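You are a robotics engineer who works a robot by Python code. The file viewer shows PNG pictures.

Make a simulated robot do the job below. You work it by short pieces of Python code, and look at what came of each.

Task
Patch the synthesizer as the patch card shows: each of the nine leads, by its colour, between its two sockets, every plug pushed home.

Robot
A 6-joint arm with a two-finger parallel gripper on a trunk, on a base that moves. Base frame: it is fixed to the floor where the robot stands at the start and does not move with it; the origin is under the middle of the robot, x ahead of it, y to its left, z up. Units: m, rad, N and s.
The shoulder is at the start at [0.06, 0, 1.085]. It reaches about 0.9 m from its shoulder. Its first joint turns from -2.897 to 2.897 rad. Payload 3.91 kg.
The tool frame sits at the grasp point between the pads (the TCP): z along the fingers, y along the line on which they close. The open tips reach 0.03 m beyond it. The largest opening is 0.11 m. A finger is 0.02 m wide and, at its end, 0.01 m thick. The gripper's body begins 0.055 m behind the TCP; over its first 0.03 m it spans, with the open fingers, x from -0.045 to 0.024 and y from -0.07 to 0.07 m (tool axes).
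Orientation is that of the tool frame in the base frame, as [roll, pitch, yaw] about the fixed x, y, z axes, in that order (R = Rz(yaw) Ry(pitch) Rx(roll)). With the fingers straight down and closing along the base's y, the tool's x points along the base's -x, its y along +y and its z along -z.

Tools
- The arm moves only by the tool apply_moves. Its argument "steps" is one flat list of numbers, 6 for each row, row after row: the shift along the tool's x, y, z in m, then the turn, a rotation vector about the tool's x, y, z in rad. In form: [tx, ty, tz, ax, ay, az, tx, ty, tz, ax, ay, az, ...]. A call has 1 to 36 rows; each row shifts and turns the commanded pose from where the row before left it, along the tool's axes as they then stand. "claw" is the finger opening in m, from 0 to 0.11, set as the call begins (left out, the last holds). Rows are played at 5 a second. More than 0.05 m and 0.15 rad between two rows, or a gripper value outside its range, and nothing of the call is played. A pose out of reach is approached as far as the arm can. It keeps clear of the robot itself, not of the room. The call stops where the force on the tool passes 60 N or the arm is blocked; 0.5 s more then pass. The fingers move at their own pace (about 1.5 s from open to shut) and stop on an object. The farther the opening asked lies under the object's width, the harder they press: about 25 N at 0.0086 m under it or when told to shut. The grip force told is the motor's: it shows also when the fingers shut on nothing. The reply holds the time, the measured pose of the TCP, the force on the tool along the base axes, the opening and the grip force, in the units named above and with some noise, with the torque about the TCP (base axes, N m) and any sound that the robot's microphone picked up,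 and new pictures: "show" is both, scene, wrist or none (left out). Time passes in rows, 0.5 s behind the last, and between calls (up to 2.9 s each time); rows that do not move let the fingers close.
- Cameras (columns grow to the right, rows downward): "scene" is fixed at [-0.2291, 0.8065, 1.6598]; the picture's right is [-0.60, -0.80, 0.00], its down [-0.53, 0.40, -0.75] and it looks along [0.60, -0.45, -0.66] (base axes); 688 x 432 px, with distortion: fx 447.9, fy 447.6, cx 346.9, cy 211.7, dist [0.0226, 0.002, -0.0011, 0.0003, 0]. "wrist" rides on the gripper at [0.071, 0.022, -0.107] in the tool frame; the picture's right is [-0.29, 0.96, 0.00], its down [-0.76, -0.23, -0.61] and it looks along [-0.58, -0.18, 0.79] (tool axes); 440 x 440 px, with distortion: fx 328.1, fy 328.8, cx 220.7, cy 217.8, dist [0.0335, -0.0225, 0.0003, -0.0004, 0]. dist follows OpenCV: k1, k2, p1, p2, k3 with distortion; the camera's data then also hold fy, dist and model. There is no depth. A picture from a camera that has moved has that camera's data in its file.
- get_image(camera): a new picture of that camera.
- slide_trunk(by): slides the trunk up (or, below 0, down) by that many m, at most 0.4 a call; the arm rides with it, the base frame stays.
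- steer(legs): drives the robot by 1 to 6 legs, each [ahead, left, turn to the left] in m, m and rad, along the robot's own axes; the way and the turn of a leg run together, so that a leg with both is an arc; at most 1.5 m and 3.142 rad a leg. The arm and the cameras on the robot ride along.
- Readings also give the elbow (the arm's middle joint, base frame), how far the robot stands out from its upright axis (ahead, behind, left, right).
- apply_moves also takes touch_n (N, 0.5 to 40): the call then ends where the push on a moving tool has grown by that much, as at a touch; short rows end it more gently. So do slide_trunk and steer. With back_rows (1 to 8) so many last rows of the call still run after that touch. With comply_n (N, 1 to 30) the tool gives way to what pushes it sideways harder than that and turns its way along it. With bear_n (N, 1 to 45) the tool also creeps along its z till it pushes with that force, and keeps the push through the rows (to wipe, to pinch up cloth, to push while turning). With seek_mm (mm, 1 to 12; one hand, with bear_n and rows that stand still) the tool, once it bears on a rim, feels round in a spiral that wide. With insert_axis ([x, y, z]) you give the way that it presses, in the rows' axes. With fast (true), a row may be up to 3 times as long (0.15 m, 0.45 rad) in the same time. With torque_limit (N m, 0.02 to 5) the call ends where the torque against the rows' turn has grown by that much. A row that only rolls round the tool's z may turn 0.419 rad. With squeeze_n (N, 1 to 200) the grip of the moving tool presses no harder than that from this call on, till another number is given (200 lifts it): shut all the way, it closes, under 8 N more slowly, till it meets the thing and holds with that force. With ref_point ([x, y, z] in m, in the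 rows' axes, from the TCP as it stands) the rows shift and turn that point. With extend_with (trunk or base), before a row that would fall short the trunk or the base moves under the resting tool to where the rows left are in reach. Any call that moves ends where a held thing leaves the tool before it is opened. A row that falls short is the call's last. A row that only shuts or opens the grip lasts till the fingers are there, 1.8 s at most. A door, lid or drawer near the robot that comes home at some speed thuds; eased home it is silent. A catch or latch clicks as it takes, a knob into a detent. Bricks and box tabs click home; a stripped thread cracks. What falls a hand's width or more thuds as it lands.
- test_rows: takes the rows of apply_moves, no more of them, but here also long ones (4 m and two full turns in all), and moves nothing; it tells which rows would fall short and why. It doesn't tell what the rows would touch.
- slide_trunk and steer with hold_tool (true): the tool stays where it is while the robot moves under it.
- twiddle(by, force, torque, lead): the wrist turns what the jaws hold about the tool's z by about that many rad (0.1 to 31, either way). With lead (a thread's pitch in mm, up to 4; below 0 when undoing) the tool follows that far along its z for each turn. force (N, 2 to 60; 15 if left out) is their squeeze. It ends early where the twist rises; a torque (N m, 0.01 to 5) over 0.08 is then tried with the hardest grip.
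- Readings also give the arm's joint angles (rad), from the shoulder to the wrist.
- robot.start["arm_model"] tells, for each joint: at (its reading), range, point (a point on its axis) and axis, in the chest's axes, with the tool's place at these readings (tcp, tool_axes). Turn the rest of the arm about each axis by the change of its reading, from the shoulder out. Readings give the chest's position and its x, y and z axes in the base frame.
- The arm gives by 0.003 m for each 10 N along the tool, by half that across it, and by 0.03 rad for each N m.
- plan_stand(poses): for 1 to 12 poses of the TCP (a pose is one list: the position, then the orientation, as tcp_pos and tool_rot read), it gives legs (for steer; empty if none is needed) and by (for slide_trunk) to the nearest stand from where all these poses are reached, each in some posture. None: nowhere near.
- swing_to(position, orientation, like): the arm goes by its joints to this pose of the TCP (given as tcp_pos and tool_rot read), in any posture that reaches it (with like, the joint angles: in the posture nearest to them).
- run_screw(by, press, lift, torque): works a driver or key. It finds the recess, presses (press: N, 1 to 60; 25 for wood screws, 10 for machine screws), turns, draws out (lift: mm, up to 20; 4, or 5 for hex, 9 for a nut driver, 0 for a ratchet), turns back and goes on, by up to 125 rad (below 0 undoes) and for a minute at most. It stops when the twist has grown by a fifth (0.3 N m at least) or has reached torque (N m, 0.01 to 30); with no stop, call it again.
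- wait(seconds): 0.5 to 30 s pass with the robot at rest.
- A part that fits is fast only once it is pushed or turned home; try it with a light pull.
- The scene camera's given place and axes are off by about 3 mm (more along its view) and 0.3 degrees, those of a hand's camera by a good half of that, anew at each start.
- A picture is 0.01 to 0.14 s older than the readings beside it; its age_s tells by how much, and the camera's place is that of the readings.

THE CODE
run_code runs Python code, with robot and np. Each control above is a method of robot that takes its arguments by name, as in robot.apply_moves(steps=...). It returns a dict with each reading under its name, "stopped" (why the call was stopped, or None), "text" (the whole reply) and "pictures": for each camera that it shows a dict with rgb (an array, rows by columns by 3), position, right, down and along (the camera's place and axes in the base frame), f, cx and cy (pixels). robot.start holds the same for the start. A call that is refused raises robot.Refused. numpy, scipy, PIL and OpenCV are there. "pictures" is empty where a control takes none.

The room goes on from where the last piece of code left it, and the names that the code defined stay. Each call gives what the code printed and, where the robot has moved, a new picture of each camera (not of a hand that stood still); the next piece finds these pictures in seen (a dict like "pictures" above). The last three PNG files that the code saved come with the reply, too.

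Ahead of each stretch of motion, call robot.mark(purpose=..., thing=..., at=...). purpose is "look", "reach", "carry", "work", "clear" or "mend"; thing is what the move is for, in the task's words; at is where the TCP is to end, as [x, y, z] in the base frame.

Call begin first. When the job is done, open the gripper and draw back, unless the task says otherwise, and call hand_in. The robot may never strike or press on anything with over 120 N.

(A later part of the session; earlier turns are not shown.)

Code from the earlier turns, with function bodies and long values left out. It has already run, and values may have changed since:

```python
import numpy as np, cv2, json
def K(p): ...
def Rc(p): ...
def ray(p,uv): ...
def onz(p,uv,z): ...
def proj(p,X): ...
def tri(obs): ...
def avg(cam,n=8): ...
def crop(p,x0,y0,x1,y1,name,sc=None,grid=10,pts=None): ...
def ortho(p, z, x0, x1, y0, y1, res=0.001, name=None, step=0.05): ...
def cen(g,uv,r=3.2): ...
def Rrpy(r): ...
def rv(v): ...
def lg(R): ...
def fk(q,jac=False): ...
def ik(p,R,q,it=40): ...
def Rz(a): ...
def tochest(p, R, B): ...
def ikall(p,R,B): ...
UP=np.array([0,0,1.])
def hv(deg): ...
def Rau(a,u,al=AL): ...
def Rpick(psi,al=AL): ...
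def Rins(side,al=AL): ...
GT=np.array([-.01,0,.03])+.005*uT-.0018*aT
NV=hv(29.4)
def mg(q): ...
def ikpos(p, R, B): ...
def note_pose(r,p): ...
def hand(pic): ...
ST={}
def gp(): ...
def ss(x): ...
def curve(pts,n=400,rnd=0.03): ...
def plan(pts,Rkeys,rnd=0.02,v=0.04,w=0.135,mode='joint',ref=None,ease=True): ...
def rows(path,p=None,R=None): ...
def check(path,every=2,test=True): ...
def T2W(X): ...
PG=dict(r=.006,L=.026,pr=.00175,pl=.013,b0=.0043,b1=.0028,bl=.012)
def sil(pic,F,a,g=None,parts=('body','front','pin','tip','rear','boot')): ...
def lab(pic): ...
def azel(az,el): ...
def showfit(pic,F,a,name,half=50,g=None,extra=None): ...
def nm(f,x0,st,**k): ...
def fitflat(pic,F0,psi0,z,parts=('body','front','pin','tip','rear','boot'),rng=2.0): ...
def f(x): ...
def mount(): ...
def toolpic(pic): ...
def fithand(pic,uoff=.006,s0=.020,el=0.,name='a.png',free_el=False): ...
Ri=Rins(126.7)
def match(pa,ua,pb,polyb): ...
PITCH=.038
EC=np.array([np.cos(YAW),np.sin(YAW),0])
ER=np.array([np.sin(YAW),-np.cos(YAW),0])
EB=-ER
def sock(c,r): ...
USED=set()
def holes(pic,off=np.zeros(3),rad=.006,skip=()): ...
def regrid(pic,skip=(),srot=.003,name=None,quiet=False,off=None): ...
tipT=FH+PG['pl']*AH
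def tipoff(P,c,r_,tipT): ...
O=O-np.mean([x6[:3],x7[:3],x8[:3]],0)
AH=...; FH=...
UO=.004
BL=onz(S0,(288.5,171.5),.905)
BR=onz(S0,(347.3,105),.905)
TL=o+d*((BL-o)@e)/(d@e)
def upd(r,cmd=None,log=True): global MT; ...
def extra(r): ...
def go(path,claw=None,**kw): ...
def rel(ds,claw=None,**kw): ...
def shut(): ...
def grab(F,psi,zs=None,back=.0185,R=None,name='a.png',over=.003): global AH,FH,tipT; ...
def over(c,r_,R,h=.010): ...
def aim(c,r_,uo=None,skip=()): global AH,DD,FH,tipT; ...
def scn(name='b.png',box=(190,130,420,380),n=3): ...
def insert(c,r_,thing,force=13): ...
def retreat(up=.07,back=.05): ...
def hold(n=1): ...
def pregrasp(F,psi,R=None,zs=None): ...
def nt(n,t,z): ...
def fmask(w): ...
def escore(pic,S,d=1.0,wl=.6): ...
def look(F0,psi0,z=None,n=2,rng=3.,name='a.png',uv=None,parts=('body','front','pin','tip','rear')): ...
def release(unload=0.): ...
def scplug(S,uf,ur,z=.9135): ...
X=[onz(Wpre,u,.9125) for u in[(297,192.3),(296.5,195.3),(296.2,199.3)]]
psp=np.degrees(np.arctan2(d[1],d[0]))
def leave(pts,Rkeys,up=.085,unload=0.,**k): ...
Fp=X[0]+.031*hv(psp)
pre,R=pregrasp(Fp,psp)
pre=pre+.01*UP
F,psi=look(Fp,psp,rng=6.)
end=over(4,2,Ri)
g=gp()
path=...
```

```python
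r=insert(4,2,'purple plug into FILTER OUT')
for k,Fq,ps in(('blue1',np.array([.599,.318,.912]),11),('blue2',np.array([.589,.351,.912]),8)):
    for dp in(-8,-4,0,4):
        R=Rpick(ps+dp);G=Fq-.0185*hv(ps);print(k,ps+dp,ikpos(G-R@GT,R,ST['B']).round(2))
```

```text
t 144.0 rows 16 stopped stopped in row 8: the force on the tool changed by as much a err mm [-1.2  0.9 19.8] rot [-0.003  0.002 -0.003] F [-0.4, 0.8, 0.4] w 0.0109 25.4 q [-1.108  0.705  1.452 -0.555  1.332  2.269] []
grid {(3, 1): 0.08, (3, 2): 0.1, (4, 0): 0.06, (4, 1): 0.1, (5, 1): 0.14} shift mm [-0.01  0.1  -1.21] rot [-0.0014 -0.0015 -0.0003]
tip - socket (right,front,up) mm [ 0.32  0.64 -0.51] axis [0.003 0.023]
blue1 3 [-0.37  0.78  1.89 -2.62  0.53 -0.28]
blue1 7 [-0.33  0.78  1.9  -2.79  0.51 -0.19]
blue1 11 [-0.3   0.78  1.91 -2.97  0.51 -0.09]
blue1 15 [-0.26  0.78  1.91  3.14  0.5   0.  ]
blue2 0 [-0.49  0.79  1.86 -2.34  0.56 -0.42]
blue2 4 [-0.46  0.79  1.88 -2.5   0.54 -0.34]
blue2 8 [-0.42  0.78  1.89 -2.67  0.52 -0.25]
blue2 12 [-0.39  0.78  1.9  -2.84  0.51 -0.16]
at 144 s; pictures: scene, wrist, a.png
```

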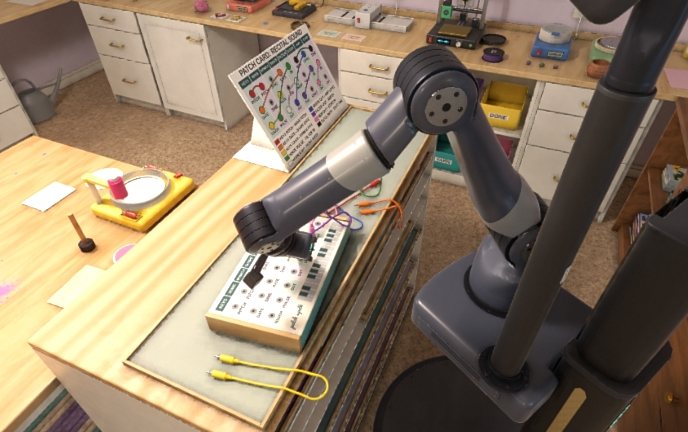

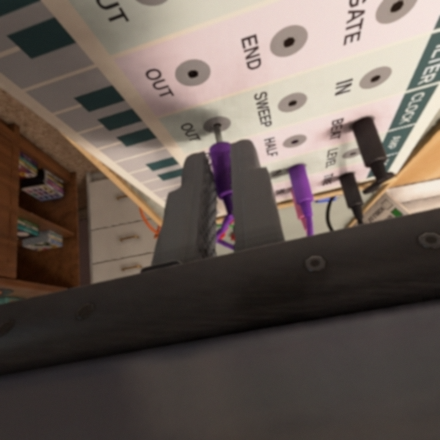

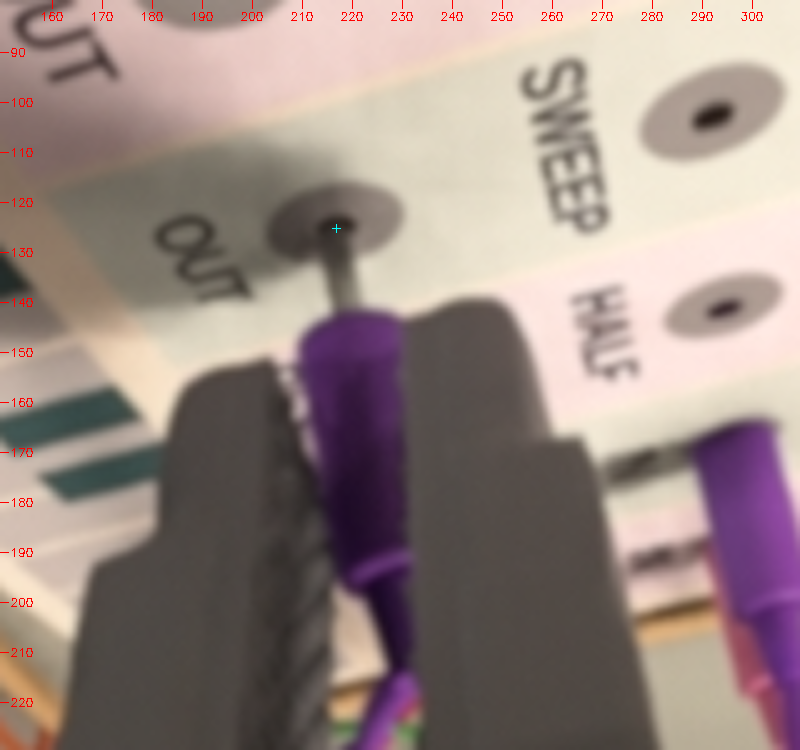

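```python
W=avg('wrist',8);P,x=regrid(W,skip=[(4,2)])
th=np.linspace(0,6.28,16)
tp=toolpic(W);S_=sil(tp,FH,AH,None,('body','front','pin','tip','rear'))
U=np.r_[proj(tp,S_[:,0]),proj(P,[sock(4,2)+.002*(np.cos(t)*EC+np.sin(t)*ER) for t in th])]
crop(W,190,105,250,205,'a.png',sc=11,grid=5,pts=U)
crop(W,200,112,235,147,'b.png',sc=26,grid=5)
```

```text
grid {(3, 1): 0.08, (3, 2): 0.1, (4, 0): 0.06, (4, 1): 0.1, (5, 1): 0.15} shift mm [-0.02  0.1  -1.21] rot [-0.0014 -0.0015 -0.0003]
at 144 s; pictures: a.png, b.png
```

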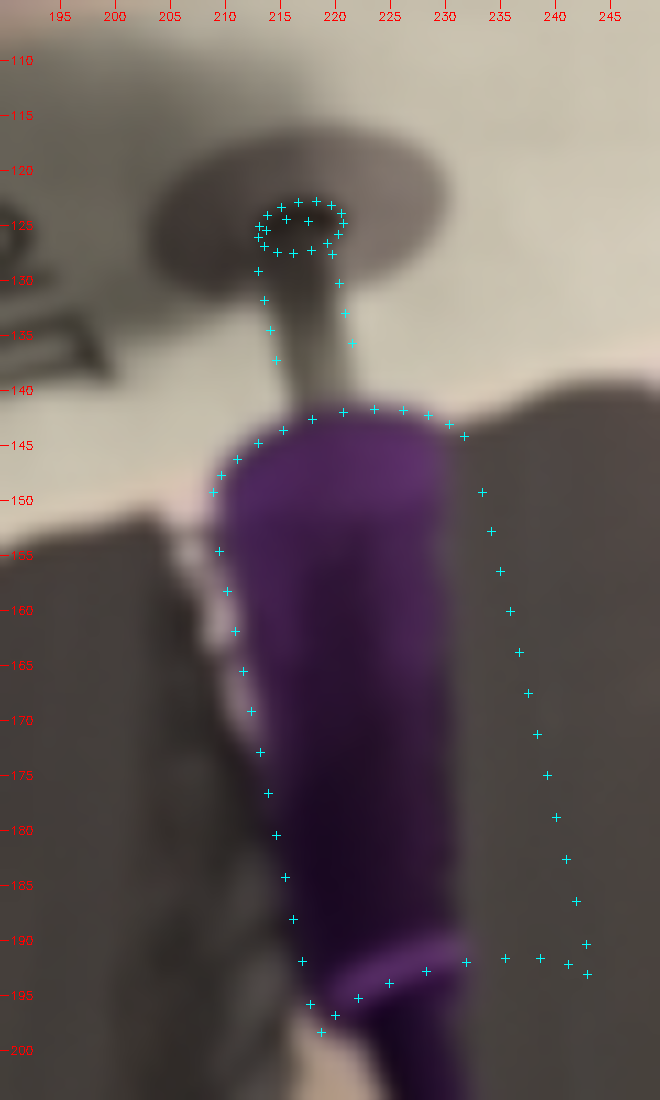

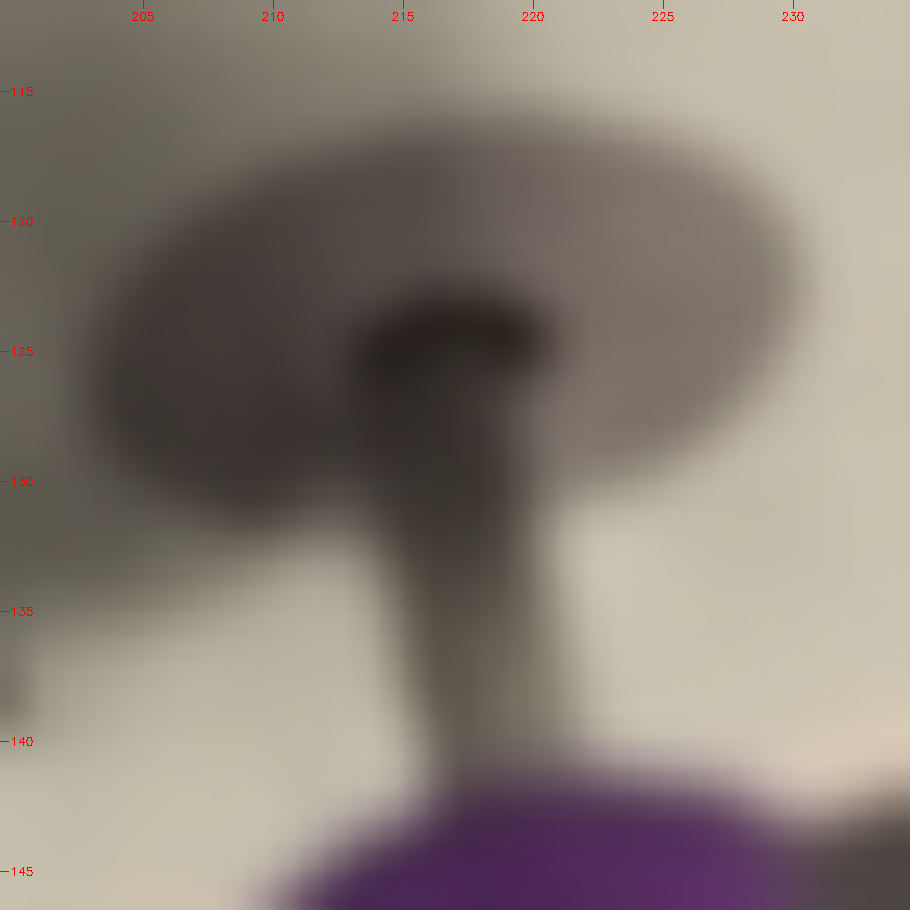

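```python
def push(c,r_,lat,h=0.,force=13):
    ds=[np.array(lat)+.0006*UP]+[-.0013*UP]*int(round((h+.0045)/.0013))+[-.003*UP]*3+[-.0011*UP]*7
    r=rel(ds,touch_n=force)
    W=avg('wrist',2);P,x=regrid(W,skip=[(c,r_)]);d=tipoff(P,c,r_,tipT);ST['W']=W;ST['P']=P
    crop(W,150,80,310,230,'a.png',sc=5,grid=10,pts=proj(P,[sock(c,r_)]))
    if 'snap' in r['text']: USED.add((c,r_));print('SNAP',(c,r_))
    return r
r=push(4,2,.0008*EB-.0002*EC)
```

```text
t 145.8 rows 14 stopped stopped in row 6: the force on the tool changed by as much a err mm [ 1.3 -1.  20.1] rot [-0.003  0.003 -0.001] F [-1.1, 1.3, 0.0] w 0.0108 25.0 q [-1.105  0.707  1.45  -0.553  1.332  2.265] []
grid {(3, 1): 0.11, (3, 2): 0.04, (4, 0): 0.1, (4, 1): 0.06, (5, 1): 0.14} shift mm [-0.12  0.25 -0.27] rot [-0.0012 -0.0015 -0.0014]
tip - socket (right,front,up) mm [ 1.61 -0.   -0.42] axis [0.002 0.025]
at 146 s; pictures: scene, wrist, a.png
```

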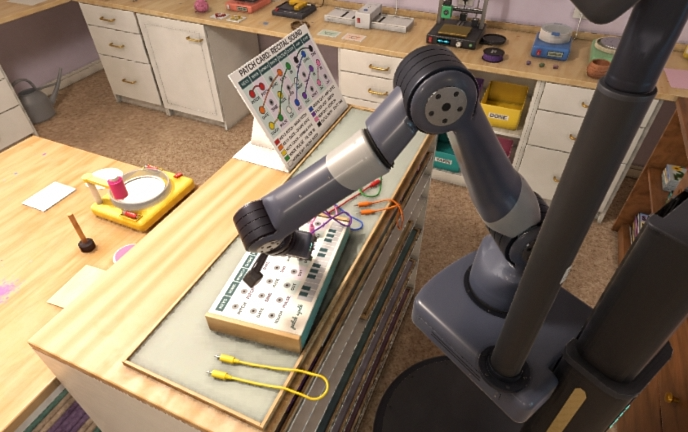

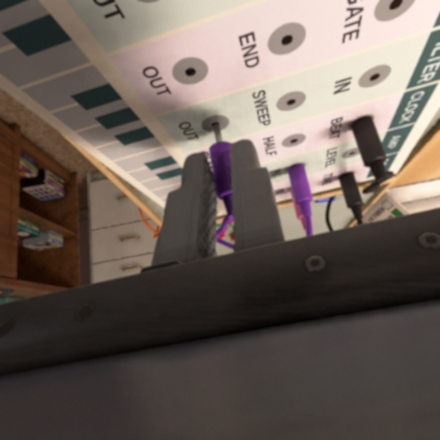

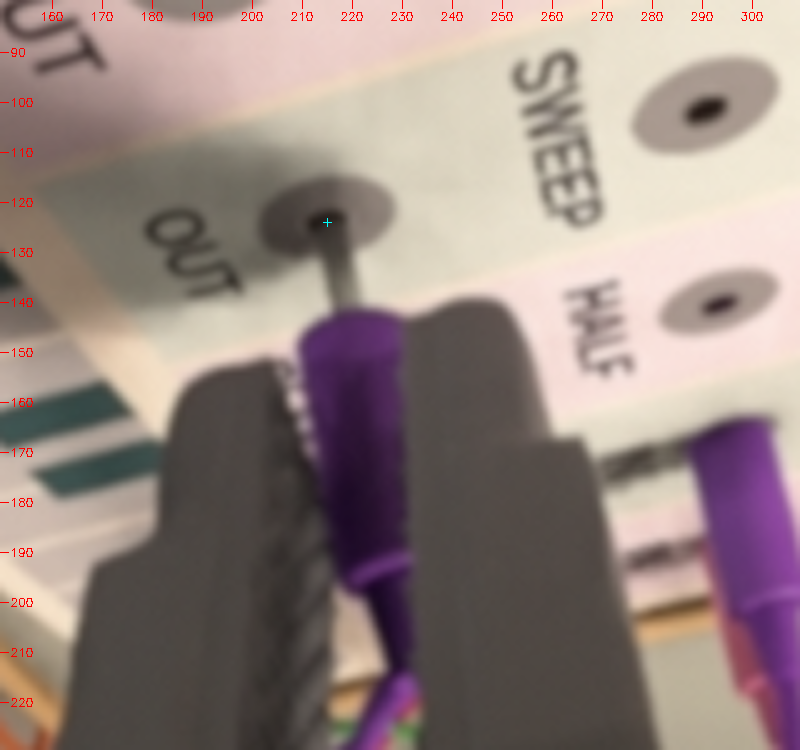

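```python
r=rel([.0014*UP-.0008*EC,-.0008*EC])
aim(4,2)
```

```text
t 147.1 rows 2 stopped  err mm [ 0.6 -1.1 -0.9] rot [-0.005  0.    -0.001] F [-0.7, 0.5, 0.8] w 0.0108 24.9 q [-1.105  0.707  1.45  -0.555  1.333  2.265] []
grid {(3, 1): 0.11, (3, 2): 0.02, (4, 0): 0.11, (4, 1): 0.04, (5, 1): 0.09} shift mm [ 0.38 -0.28 -0.67] rot [-0.0011 -0.001  -0.0013]
in hand: s,y,yaw [17.21  1.28 -0.77] score 4.01 tip px [216.  125.1]
tip - socket (right,front,up) mm [ 1.78  0.02 -0.06] axis [0.005 0.018]
at 147 s; pictures: scene, wrist, a.png
```

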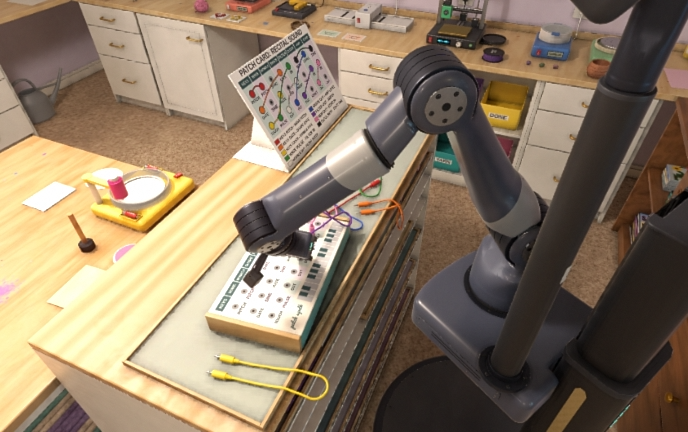

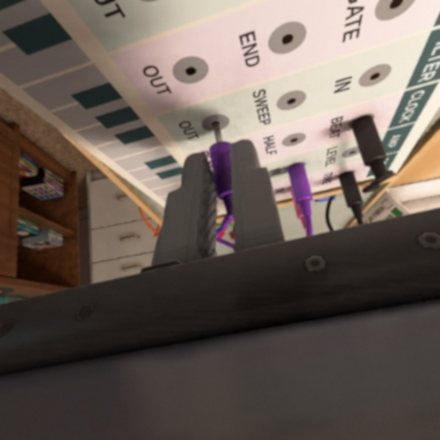

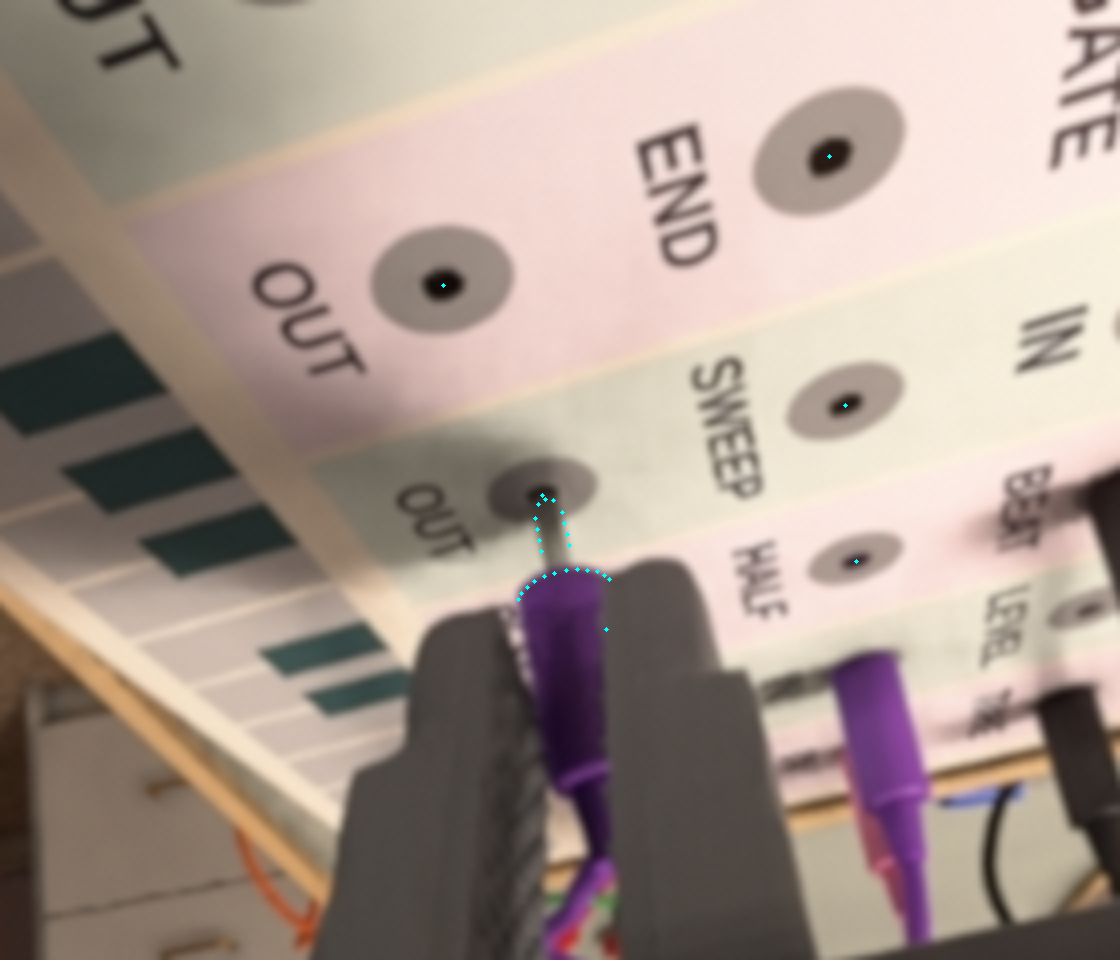

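```python
def seek(c,r_,mm=3,force=13):
    ax=[float(x) for x in ST['R'].T@(-UP)]
    r=robot.apply_moves(steps=[0.]*12,bear_n=force,seek_mm=mm,insert_axis=ax);upd(r)
    print('t',r['time_s'],r['stopped'],'F',r['contact_force'],extra(r))
    W=avg('wrist',2);P,x=regrid(W,skip=[(c,r_)]);d=tipoff(P,c,r_,tipT);ST['W']=W;ST['P']=P
    crop(W,150,80,310,230,'a.png',sc=5,grid=10,pts=proj(P,[sock(c,r_)]))
    if 'snap' in r['text'].split('heard')[-1] and 'heard' in r['text']: USED.add((c,r_));print('SNAP',(c,r_))
    return r
r=seek(4,2)
```

```text
t 152.1 stopped in row 2: it sank and bears again, or is held from two sides; the commanded pose is now the measured one F [-1.8, 0.2, 1.9] ['the tool went since the first touch: [-0.0012, 0.0012, -0.0068]', 'heard: snap']
grid {(2, 2): 0.09, (3, 0): 0.05, (3, 1): 0.05, (3, 2): 0.14, (4, 0): 0.05, (4, 1): 0.01, (5, 1): 0.07} shift mm [-0.22 -0.05 -1.19] rot [-0.0018 -0.001  -0.0009]
tip - socket (right,front,up) mm [  0.74   0.08 -13.22] axis [0.046 0.015]
SNAP (4, 2)
at 152 s; pictures: scene, wrist, a.png
```

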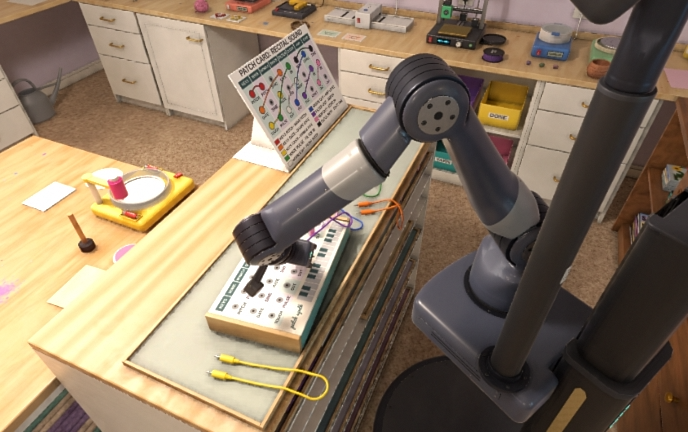

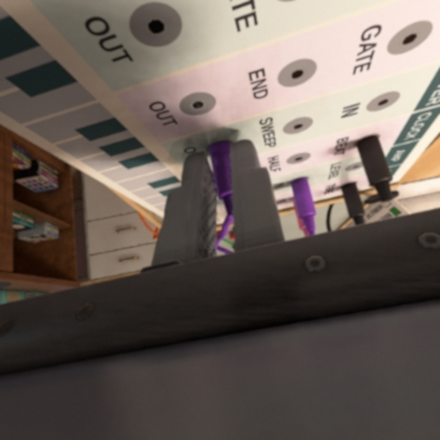

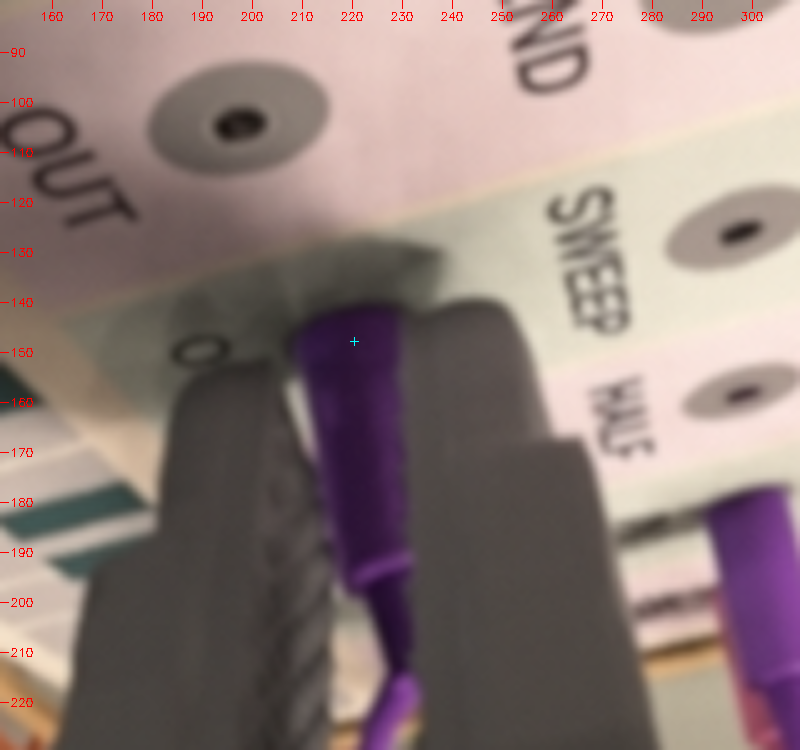

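```python
Fq=np.array([.598,.3195,.912]);psq=9
R=Rpick(6);pre,_=pregrasp(Fq,psq,R=R);pre=pre+.012*UP
path=leave([[.46,.40,1.12],pre+.10*UP+.01*hv(6),pre],[(1.4,4.3,R)],up=.09)
check(path,every=3)
```

```text
0 [0.356 0.492 0.973] pin [ 0.03 -0.04 -1.  ] [-1.12  0.75  1.45 -0.59  1.34  2.3 ] [0.959, 1.018, 1.002, 1.053]
3 [0.34  0.513 1.058] pin [ 0.03 -0.06 -1.  ] [-1.18  0.64  1.34 -0.58  1.53  2.18] [1.044, 1.101, 1.084, 1.136]
6 [0.353 0.501 1.103] pin [ 0.07 -0.21 -0.97] [-1.21  0.53  1.42 -0.75  1.52  1.85] [1.084, 1.127, 1.106, 1.158]
9 [0.385 0.471 1.109] pin [ 0.16 -0.39 -0.91] [-1.17  0.46  1.58 -0.92  1.39  1.56] [1.086, 1.112, 1.092, 1.14]
12 [0.412 0.445 1.113] pin [ 0.27 -0.56 -0.78] [-1.12  0.4   1.71 -1.09  1.27  1.26] [1.086, 1.096, 1.086, 1.126]
15 [0.437 0.422 1.116] pin [ 0.41 -0.68 -0.61] [-1.04  0.35  1.83 -1.26  1.14  0.96] [1.088, 1.086, 1.094, 1.122]
18 [0.461 0.401 1.115] pin [ 0.56 -0.72 -0.42] [-0.94  0.31  1.91 -1.42  1.    0.65] [1.089, 1.083, 1.112, 1.125]
21 [0.485 0.383 1.104] pin [ 0.71 -0.67 -0.22] [-0.82  0.31  1.97 -1.6   0.85  0.37] [1.079, 1.067, 1.123, 1.11]
24 [0.509 0.366 1.089] pin [ 0.84 -0.54 -0.06] [-0.69  0.32  1.99 -1.79  0.69  0.09] [1.066, 1.05, 1.133, 1.091]
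27 [0.536 0.347 1.072] pin [ 0.94 -0.35  0.03] [-0.55  0.36  1.98 -1.97  0.53 -0.2 ] [1.054, 1.044, 1.145, 1.081]
30 [0.565 0.327 1.052] pin [ 0.99 -0.11  0.05] [-0.42  0.41  1.92 -2.13  0.36 -0.49] [1.041, 1.044, 1.151, 1.078]
33 [0.575 0.316 0.997] pin [0.99 0.1  0.  ] [-0.35  0.54  1.91 -2.46  0.32 -0.52] [0.992, 1.012, 1.114, 1.045]
35 [0.57  0.316 0.944] pin [0.99 0.1  0.  ] [-0.35  0.68  1.94 -2.67  0.46 -0.29] [0.939, 0.959, 1.061, 0.992]
every row is in reach
at 152 s; pictures: scene, wrist
```

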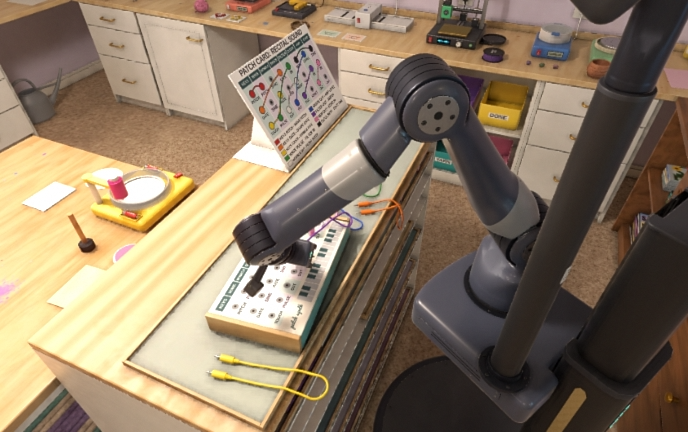

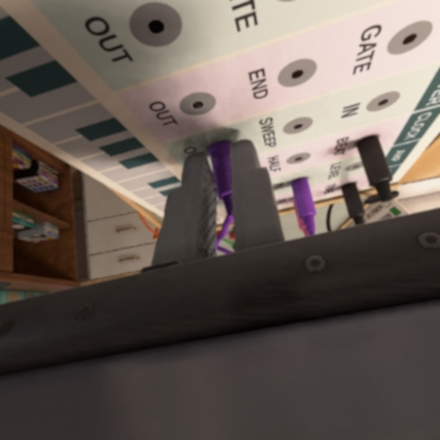

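```python
robot.mark(purpose='reach',thing='blue lead, first plug',at=list(pre-R@GT))
r=go(path,claw=.024)
F,psi=look(Fq,psq,rng=6.)
scn(box=(240,130,400,290));
```

```text
t 160.0 rows 36 stopped  err mm [-1.3  2.5 -1.4] rot [ 0.    -0.     0.005] F [0.3, -0.4, -0.2] w 0.0239 0.1 q [-0.365  0.679  1.939 -2.667  0.466 -0.281] []
plug [0.5995 0.3161 0.9122] 13.5 score 4.05 shift [ 1.2 -1.5  0. ]
at 160 s; pictures: scene, wrist, a.png, b.png
```

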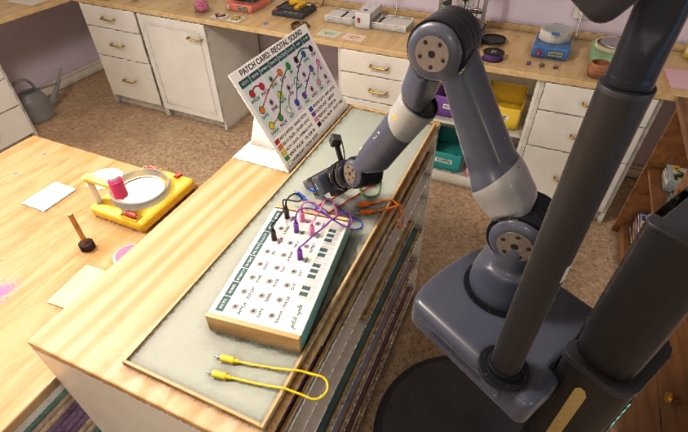

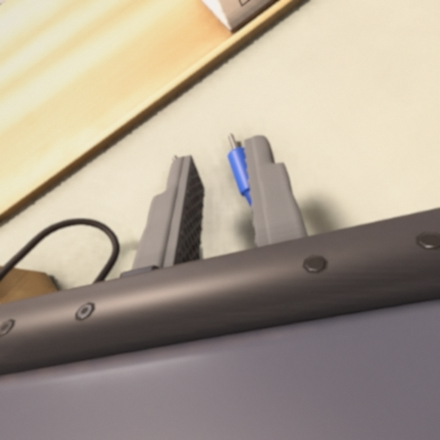

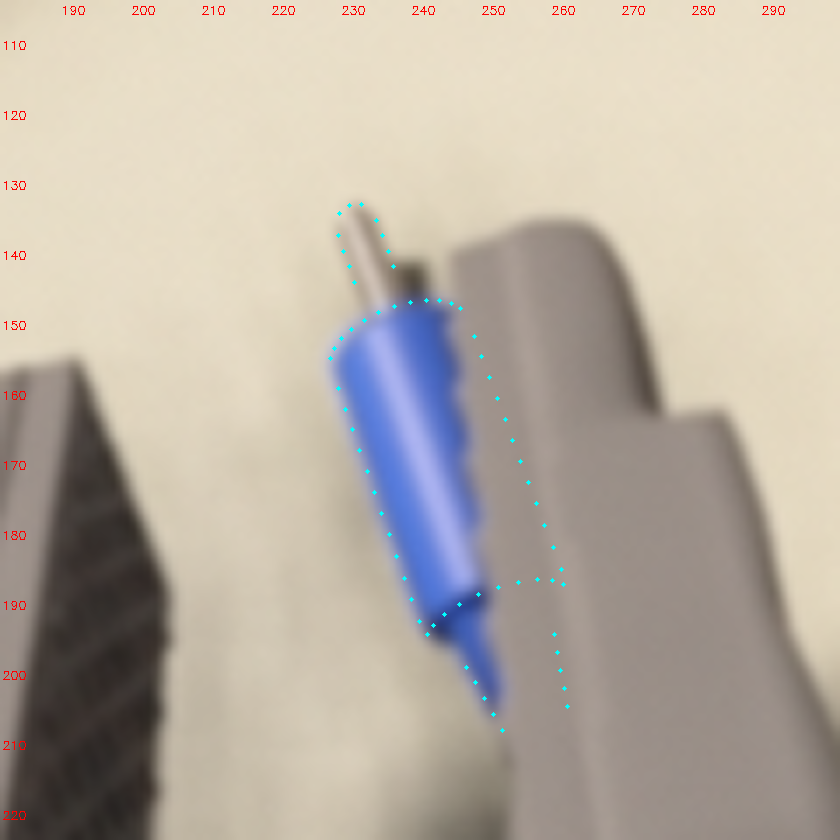

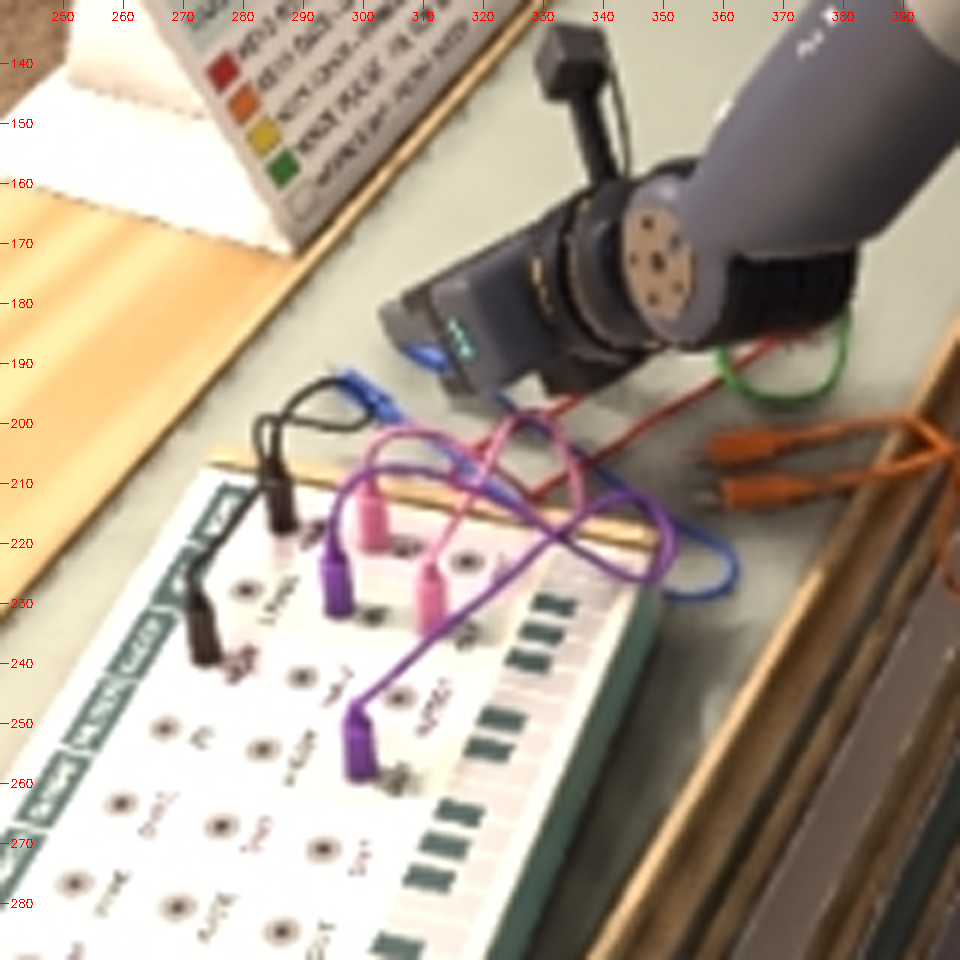

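```python
grab(F,psi,R=Rpick(7),name='c.png')
g=gp();top=nt(.62,.15,1.265)
path=plan([g+.05*UP-.02*EB+.02*EC,nt(.58,.09,1.12),nt(.59,.13,1.22),top],[(.3,4,Ri)],rnd=.025,v=.035)
check(path,every=3)
```

```text
t 162.7 rows 13 stopped stopped in row 11: the force on the tool changed by as much  err mm [ 3.3 -0.7  4.8] rot [-0.001  0.001 -0.005] F [-0.2, -0.1, 0.0] w 0.0239 0.0 q [-0.323  0.778  1.894 -2.793  0.508 -0.19 ] []
grip z 0.9128
t 163.2 rows 1 stopped  err mm [-1.4  1.5  1.3] rot [-0.001  0.001 -0.005] F [0.8, 0.8, 1.4] w 0.0107 24.7 q [-0.325  0.778  1.895 -2.791  0.51  -0.19 ] []
in hand: s,y,yaw [14.54  0.73  1.22] score 3.69 tip px [217.8 129.2]
0 [0.584 0.302 0.928] pin [ 0.99  0.12 -0.  ] [-0.3   0.73  1.91 -2.81  0.48 -0.19] [0.923, 0.943, 1.045, 0.976]
3 [0.579 0.278 0.972] pin [ 0.98 -0.15  0.15] [-0.32  0.67  2.   -2.66  0.69  0.02] [0.962, 0.957, 1.065, 0.985]
6 [0.573 0.262 1.005] pin [ 0.87 -0.43  0.23] [-0.38  0.65  2.03 -2.46  0.9   0.24] [0.989, 0.963, 1.068, 0.987]
9 [0.567 0.248 1.034] pin [ 0.7  -0.68  0.22] [-0.45  0.64  2.02 -2.24  1.06  0.46] [1.013, 0.973, 1.063, 0.996]
12 [0.561 0.235 1.061] pin [ 0.49 -0.86  0.12] [-0.5   0.63  1.97 -2.01  1.17  0.66] [1.037, 0.993, 1.06, 1.018]
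15 [0.556 0.222 1.088] pin [ 0.29 -0.96 -0.06] [-0.53  0.6   1.88 -1.78  1.24  0.84] [1.062, 1.026, 1.064, 1.055]
18 [0.554 0.21  1.114] pin [ 0.12 -0.95 -0.3 ] [-0.53  0.55  1.78 -1.57  1.28  0.98] [1.086, 1.057, 1.071, 1.083]
21 [0.557 0.2   1.143] pin [ 0.   -0.83 -0.55] [-0.5   0.5   1.64 -1.35  1.3   1.08] [1.113, 1.098, 1.093, 1.121]
24 [0.565 0.19  1.175] pin [-0.05 -0.63 -0.78] [-0.45  0.45  1.47 -1.12  1.32  1.14] [1.148, 1.154, 1.137, 1.179]
27 [0.578 0.18  1.212] pin [-0.05 -0.35 -0.94] [-0.36  0.43  1.27 -0.87  1.36  1.16] [1.19, 1.223, 1.203, 1.253]
30 [0.608 0.174 1.258] pin [-0.01 -0.03 -1.  ] [-0.24  0.48  0.95 -0.59  1.47  1.14] [1.244, 1.303, 1.29, 1.341]
31 [0.614 0.174 1.265] pin [-0. -0. -1.] [-0.23  0.5   0.89 -0.56  1.49  1.13] [1.252, 1.313, 1.301, 1.352]
every row is in reach
at 163 s; pictures: scene, wrist, c.png
```

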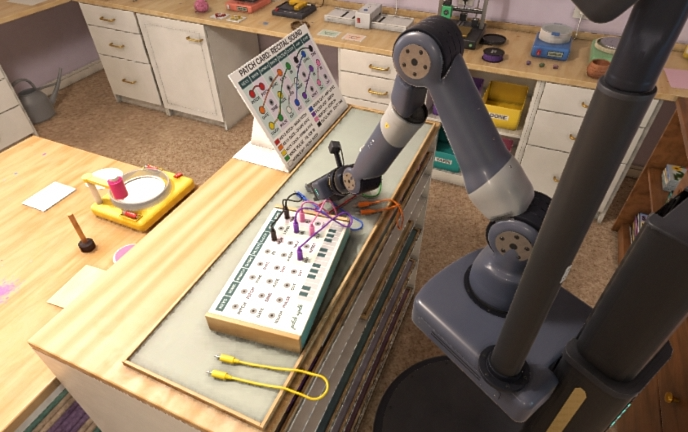

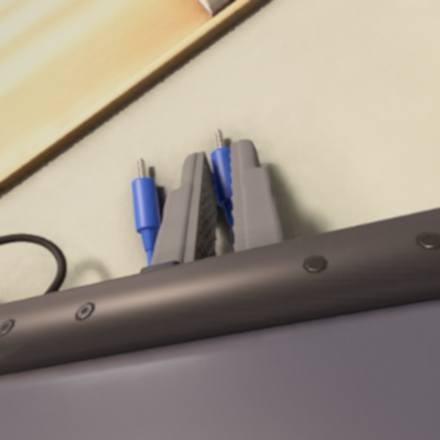

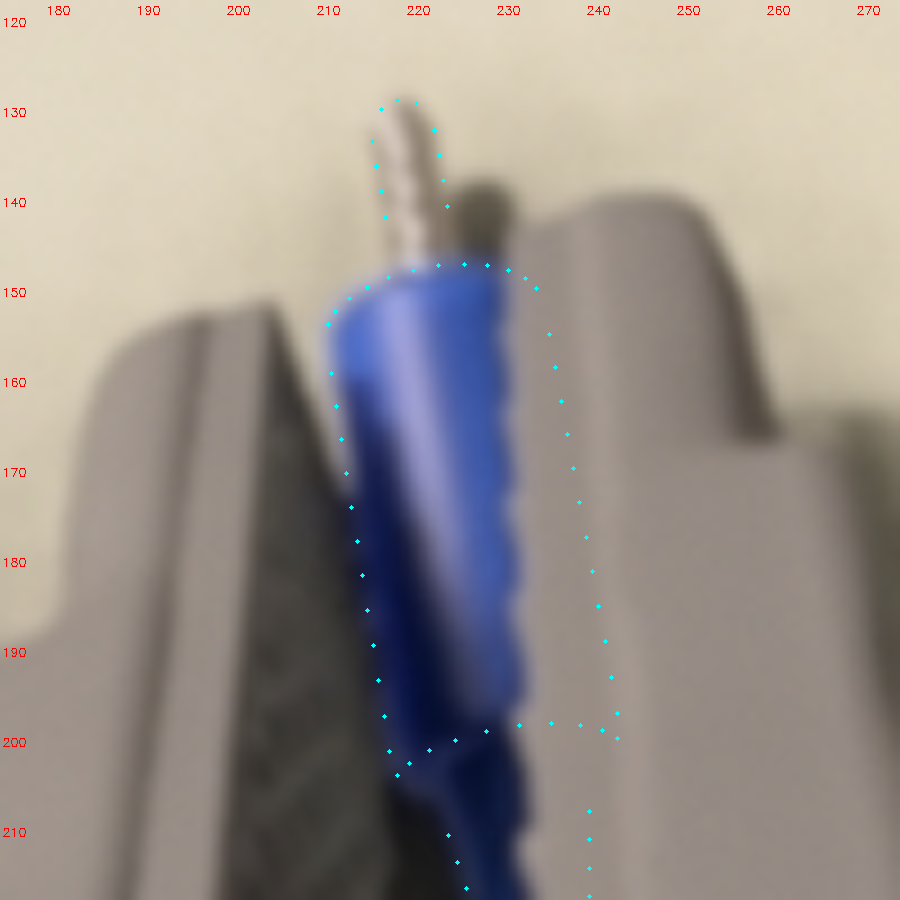

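```python
rel([np.zeros(3),-.0042*hv(7)+.0003*UP],claw=.016)
shut();W=avg('wrist',2);FH,AH=fithand(W,uoff=UO,s0=.017,name='c.png');tipT=FH+PG['pl']*AH;print((ST['pm']+ST['Rm']@GT).round(4))
```

```text
t 164.2 rows 2 stopped  err mm [0.1 0.5 0.6] rot [-0.    -0.     0.005] F [1.7, -0.5, -0.4] w 0.0157 0.1 q [-0.323  0.773  1.908 -2.81   0.513 -0.178] []
t 164.8 rows 1 stopped  err mm [0.2 0.3 0.7] rot [-0.001  0.     0.004] F [-0.4, -0.3, 0.8] w 0.011 24.9 q [-0.323  0.771  1.908 -2.808  0.511 -0.182] []
in hand: s,y,yaw [17.48  0.99  0.13] score 3.93 tip px [216.4 124.3]
[0.5812 0.3101 0.914 ]
at 165 s; pictures: scene, wrist, c.png
```

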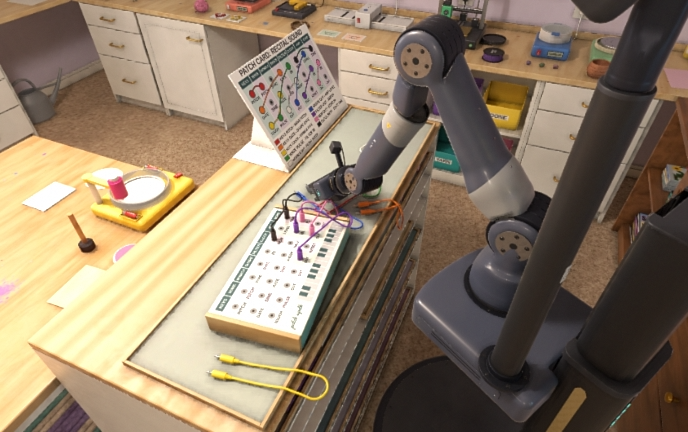

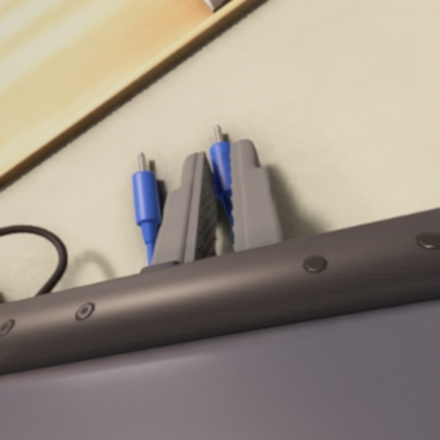

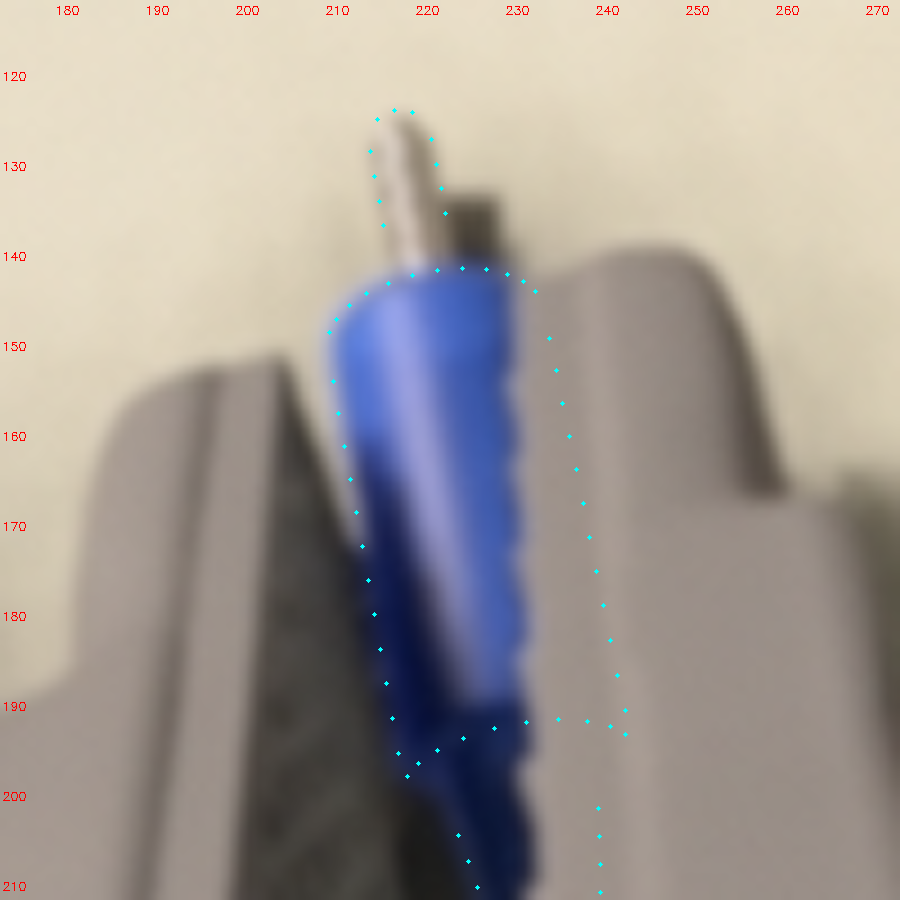

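```python
def boxpts(x,y,z,n=(3,7,3)): return np.array([[a,b,c] for a in np.linspace(*x,n[0]) for b in np.linspace(*y,n[1]) for c in np.linspace(*z,n[2])])
th=np.linspace(0,2*np.pi,12,endpoint=False)
HM=np.r_[boxpts((-.024,.024),(-.072,.072),(-.055,-.12),(3,9,4)),boxpts((-.046,-.024),(-.022,.022),(-.055,-.10),(2,3,3)),boxpts((.06,.098),(.003,.045),(-.09,-.135),(3,3,3)),
 np.array([[.045*np.cos(t),.045*np.sin(t),z] for t in th for z in np.linspace(-.12,-.25,6)])]
cn=np.cross(BR-BL,TL-BL);cn/=np.linalg.norm(cn);cn*=-np.sign(cn@NV);ce=(BR-BL)/np.linalg.norm(BR-BL);cu=(TL-BL)/np.linalg.norm(TL-BL)
def clear1(p,R):
    X=HM@R.T+p;q=ikpos(p,R,ST['B'])
    if q is not None:
        B=ST['B'];pt=fk(q,True)[3];el=Rz(B[2])@pt[2]+[B[0],B[1],B[3]];w=p-.205*R[:,2]
        X=np.r_[X,np.array([w+(el-w)*f-.05*UP for f in np.linspace(0,1,8)])]
    c=(X-O)@EC;r_=(X-O)@ER;z=X[:,2]
    dtab=np.where(X@NV>.43,z-.915,1).min()
    dsyn=np.sqrt(np.maximum(0,np.maximum(-.045-c,c-.305))**2+np.maximum(0,np.maximum(-.05-r_,r_-.155))**2+np.maximum(0,z-.956)**2).min()
    dpl=min([np.sqrt(np.maximum(0,np.hypot(c-i*PITCH,r_-j*PITCH)-.006)**2+np.maximum(0,z-.99)**2).min() for i,j in USED])
    a=(X-BL)@ce;b=(X-BL)@cu
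    dcard=np.sqrt(np.maximum(0,np.maximum(-a,a-.426))**2+np.maximum(0,np.maximum(-b,b-.302))**2+((X-BL)@cn)**2).min()
    return np.array([dtab,dsyn,dpl,dcard]),q
def safe(path,test=True):
    C=[];Q=[]
    for p,R in path:
        c,q=clear1(p,R);C.append(c);Q.append(q if q is not None else np.full(6,np.nan))
    C=np.array(C);Q=np.array(Q)
    print('rows',len(path),'clear table,synth,plugs,card mm',(C.min(0)*1e3).round(0),'at',C.argmin(0),'| min elbow',np.min(Q[:,2]).round(2),'min j6',np.min(Q[:,4]).round(2),'max j6',np.max(Q[:,4]).round(2),'max|j5|',np.abs(Q[:,3]).max().round(2),'max|j7|',np.abs(Q[:,5]).max().round(2),'step',np.abs(np.diff(Q,axis=0)).max().round(2))
    if test:
        sv={k:ST[k] for k in ST};print(robot.test_rows(steps=rows(path[:36]))['text'])
g=gp()
path=plan([g+.05*UP-.02*EB+.02*EC,nt(.58,.09,1.12),nt(.59,.13,1.22),top],[(.3,4,Ri)],rnd=.025,v=.035);safe(path,False)
path=plan([g+.06*UP-.01*EB+.03*EC,nt(.60,.10,1.12),nt(.60,.13,1.22),top],[(.8,4,Ri)],rnd=.025,v=.035);safe(path)
```

```text
rows 32 clear table,synth,plugs,card mm [ 28.  28.  57. 189.] at [0 0 0 0] | min elbow 0.89 min j6 0.48 max j6 1.49 max|j5| 2.82 max|j7| 1.16 step 0.13
rows 33 clear table,synth,plugs,card mm [ 28.  30.  56. 186.] at [0 0 0 0] | min elbow 0.89 min j6 0.39 max j6 1.49 max|j5| 2.84 max|j7| 1.16 step 0.12
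every row is in reach
at 165 s; pictures: scene, wrist
```

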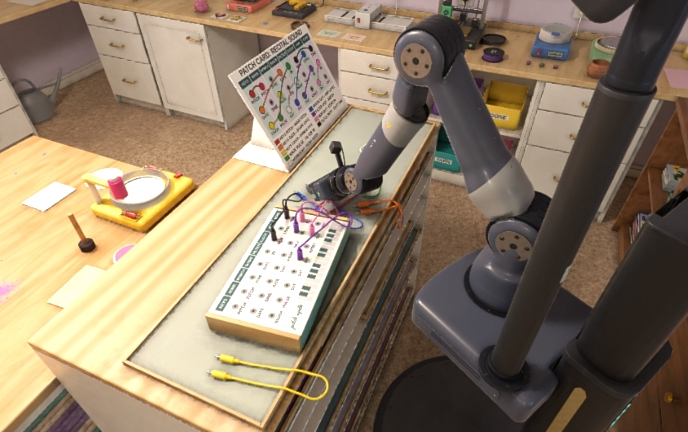

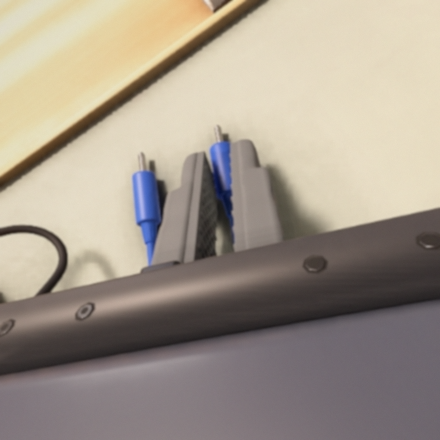

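```python
path=plan([g+.055*UP-.015*EB+.025*EC,nt(.59,.10,1.12),nt(.595,.13,1.22),top],[(.5,4,Ri)],rnd=.025,v=.035)
robot.mark(purpose='carry',thing='blue lead, first plug',at=list(over(6,0,Ri)-Ri@GT))
r=go(path)
S=scn(box=(260,40,440,260));W=avg('wrist',2);crop(W,60,0,360,270,'a.png',sc=4,grid=20)
```

```text
t 171.6 rows 32 stopped  err mm [-2.4 -1.  -1.5] rot [ 0.002  0.001 -0.001] F [0.2, -0.6, -0.1] w 0.0107 24.9 q [-0.227  0.487  0.908 -0.55   1.485  1.129] []
at 173 s; pictures: scene, wrist, b.png, a.png
```

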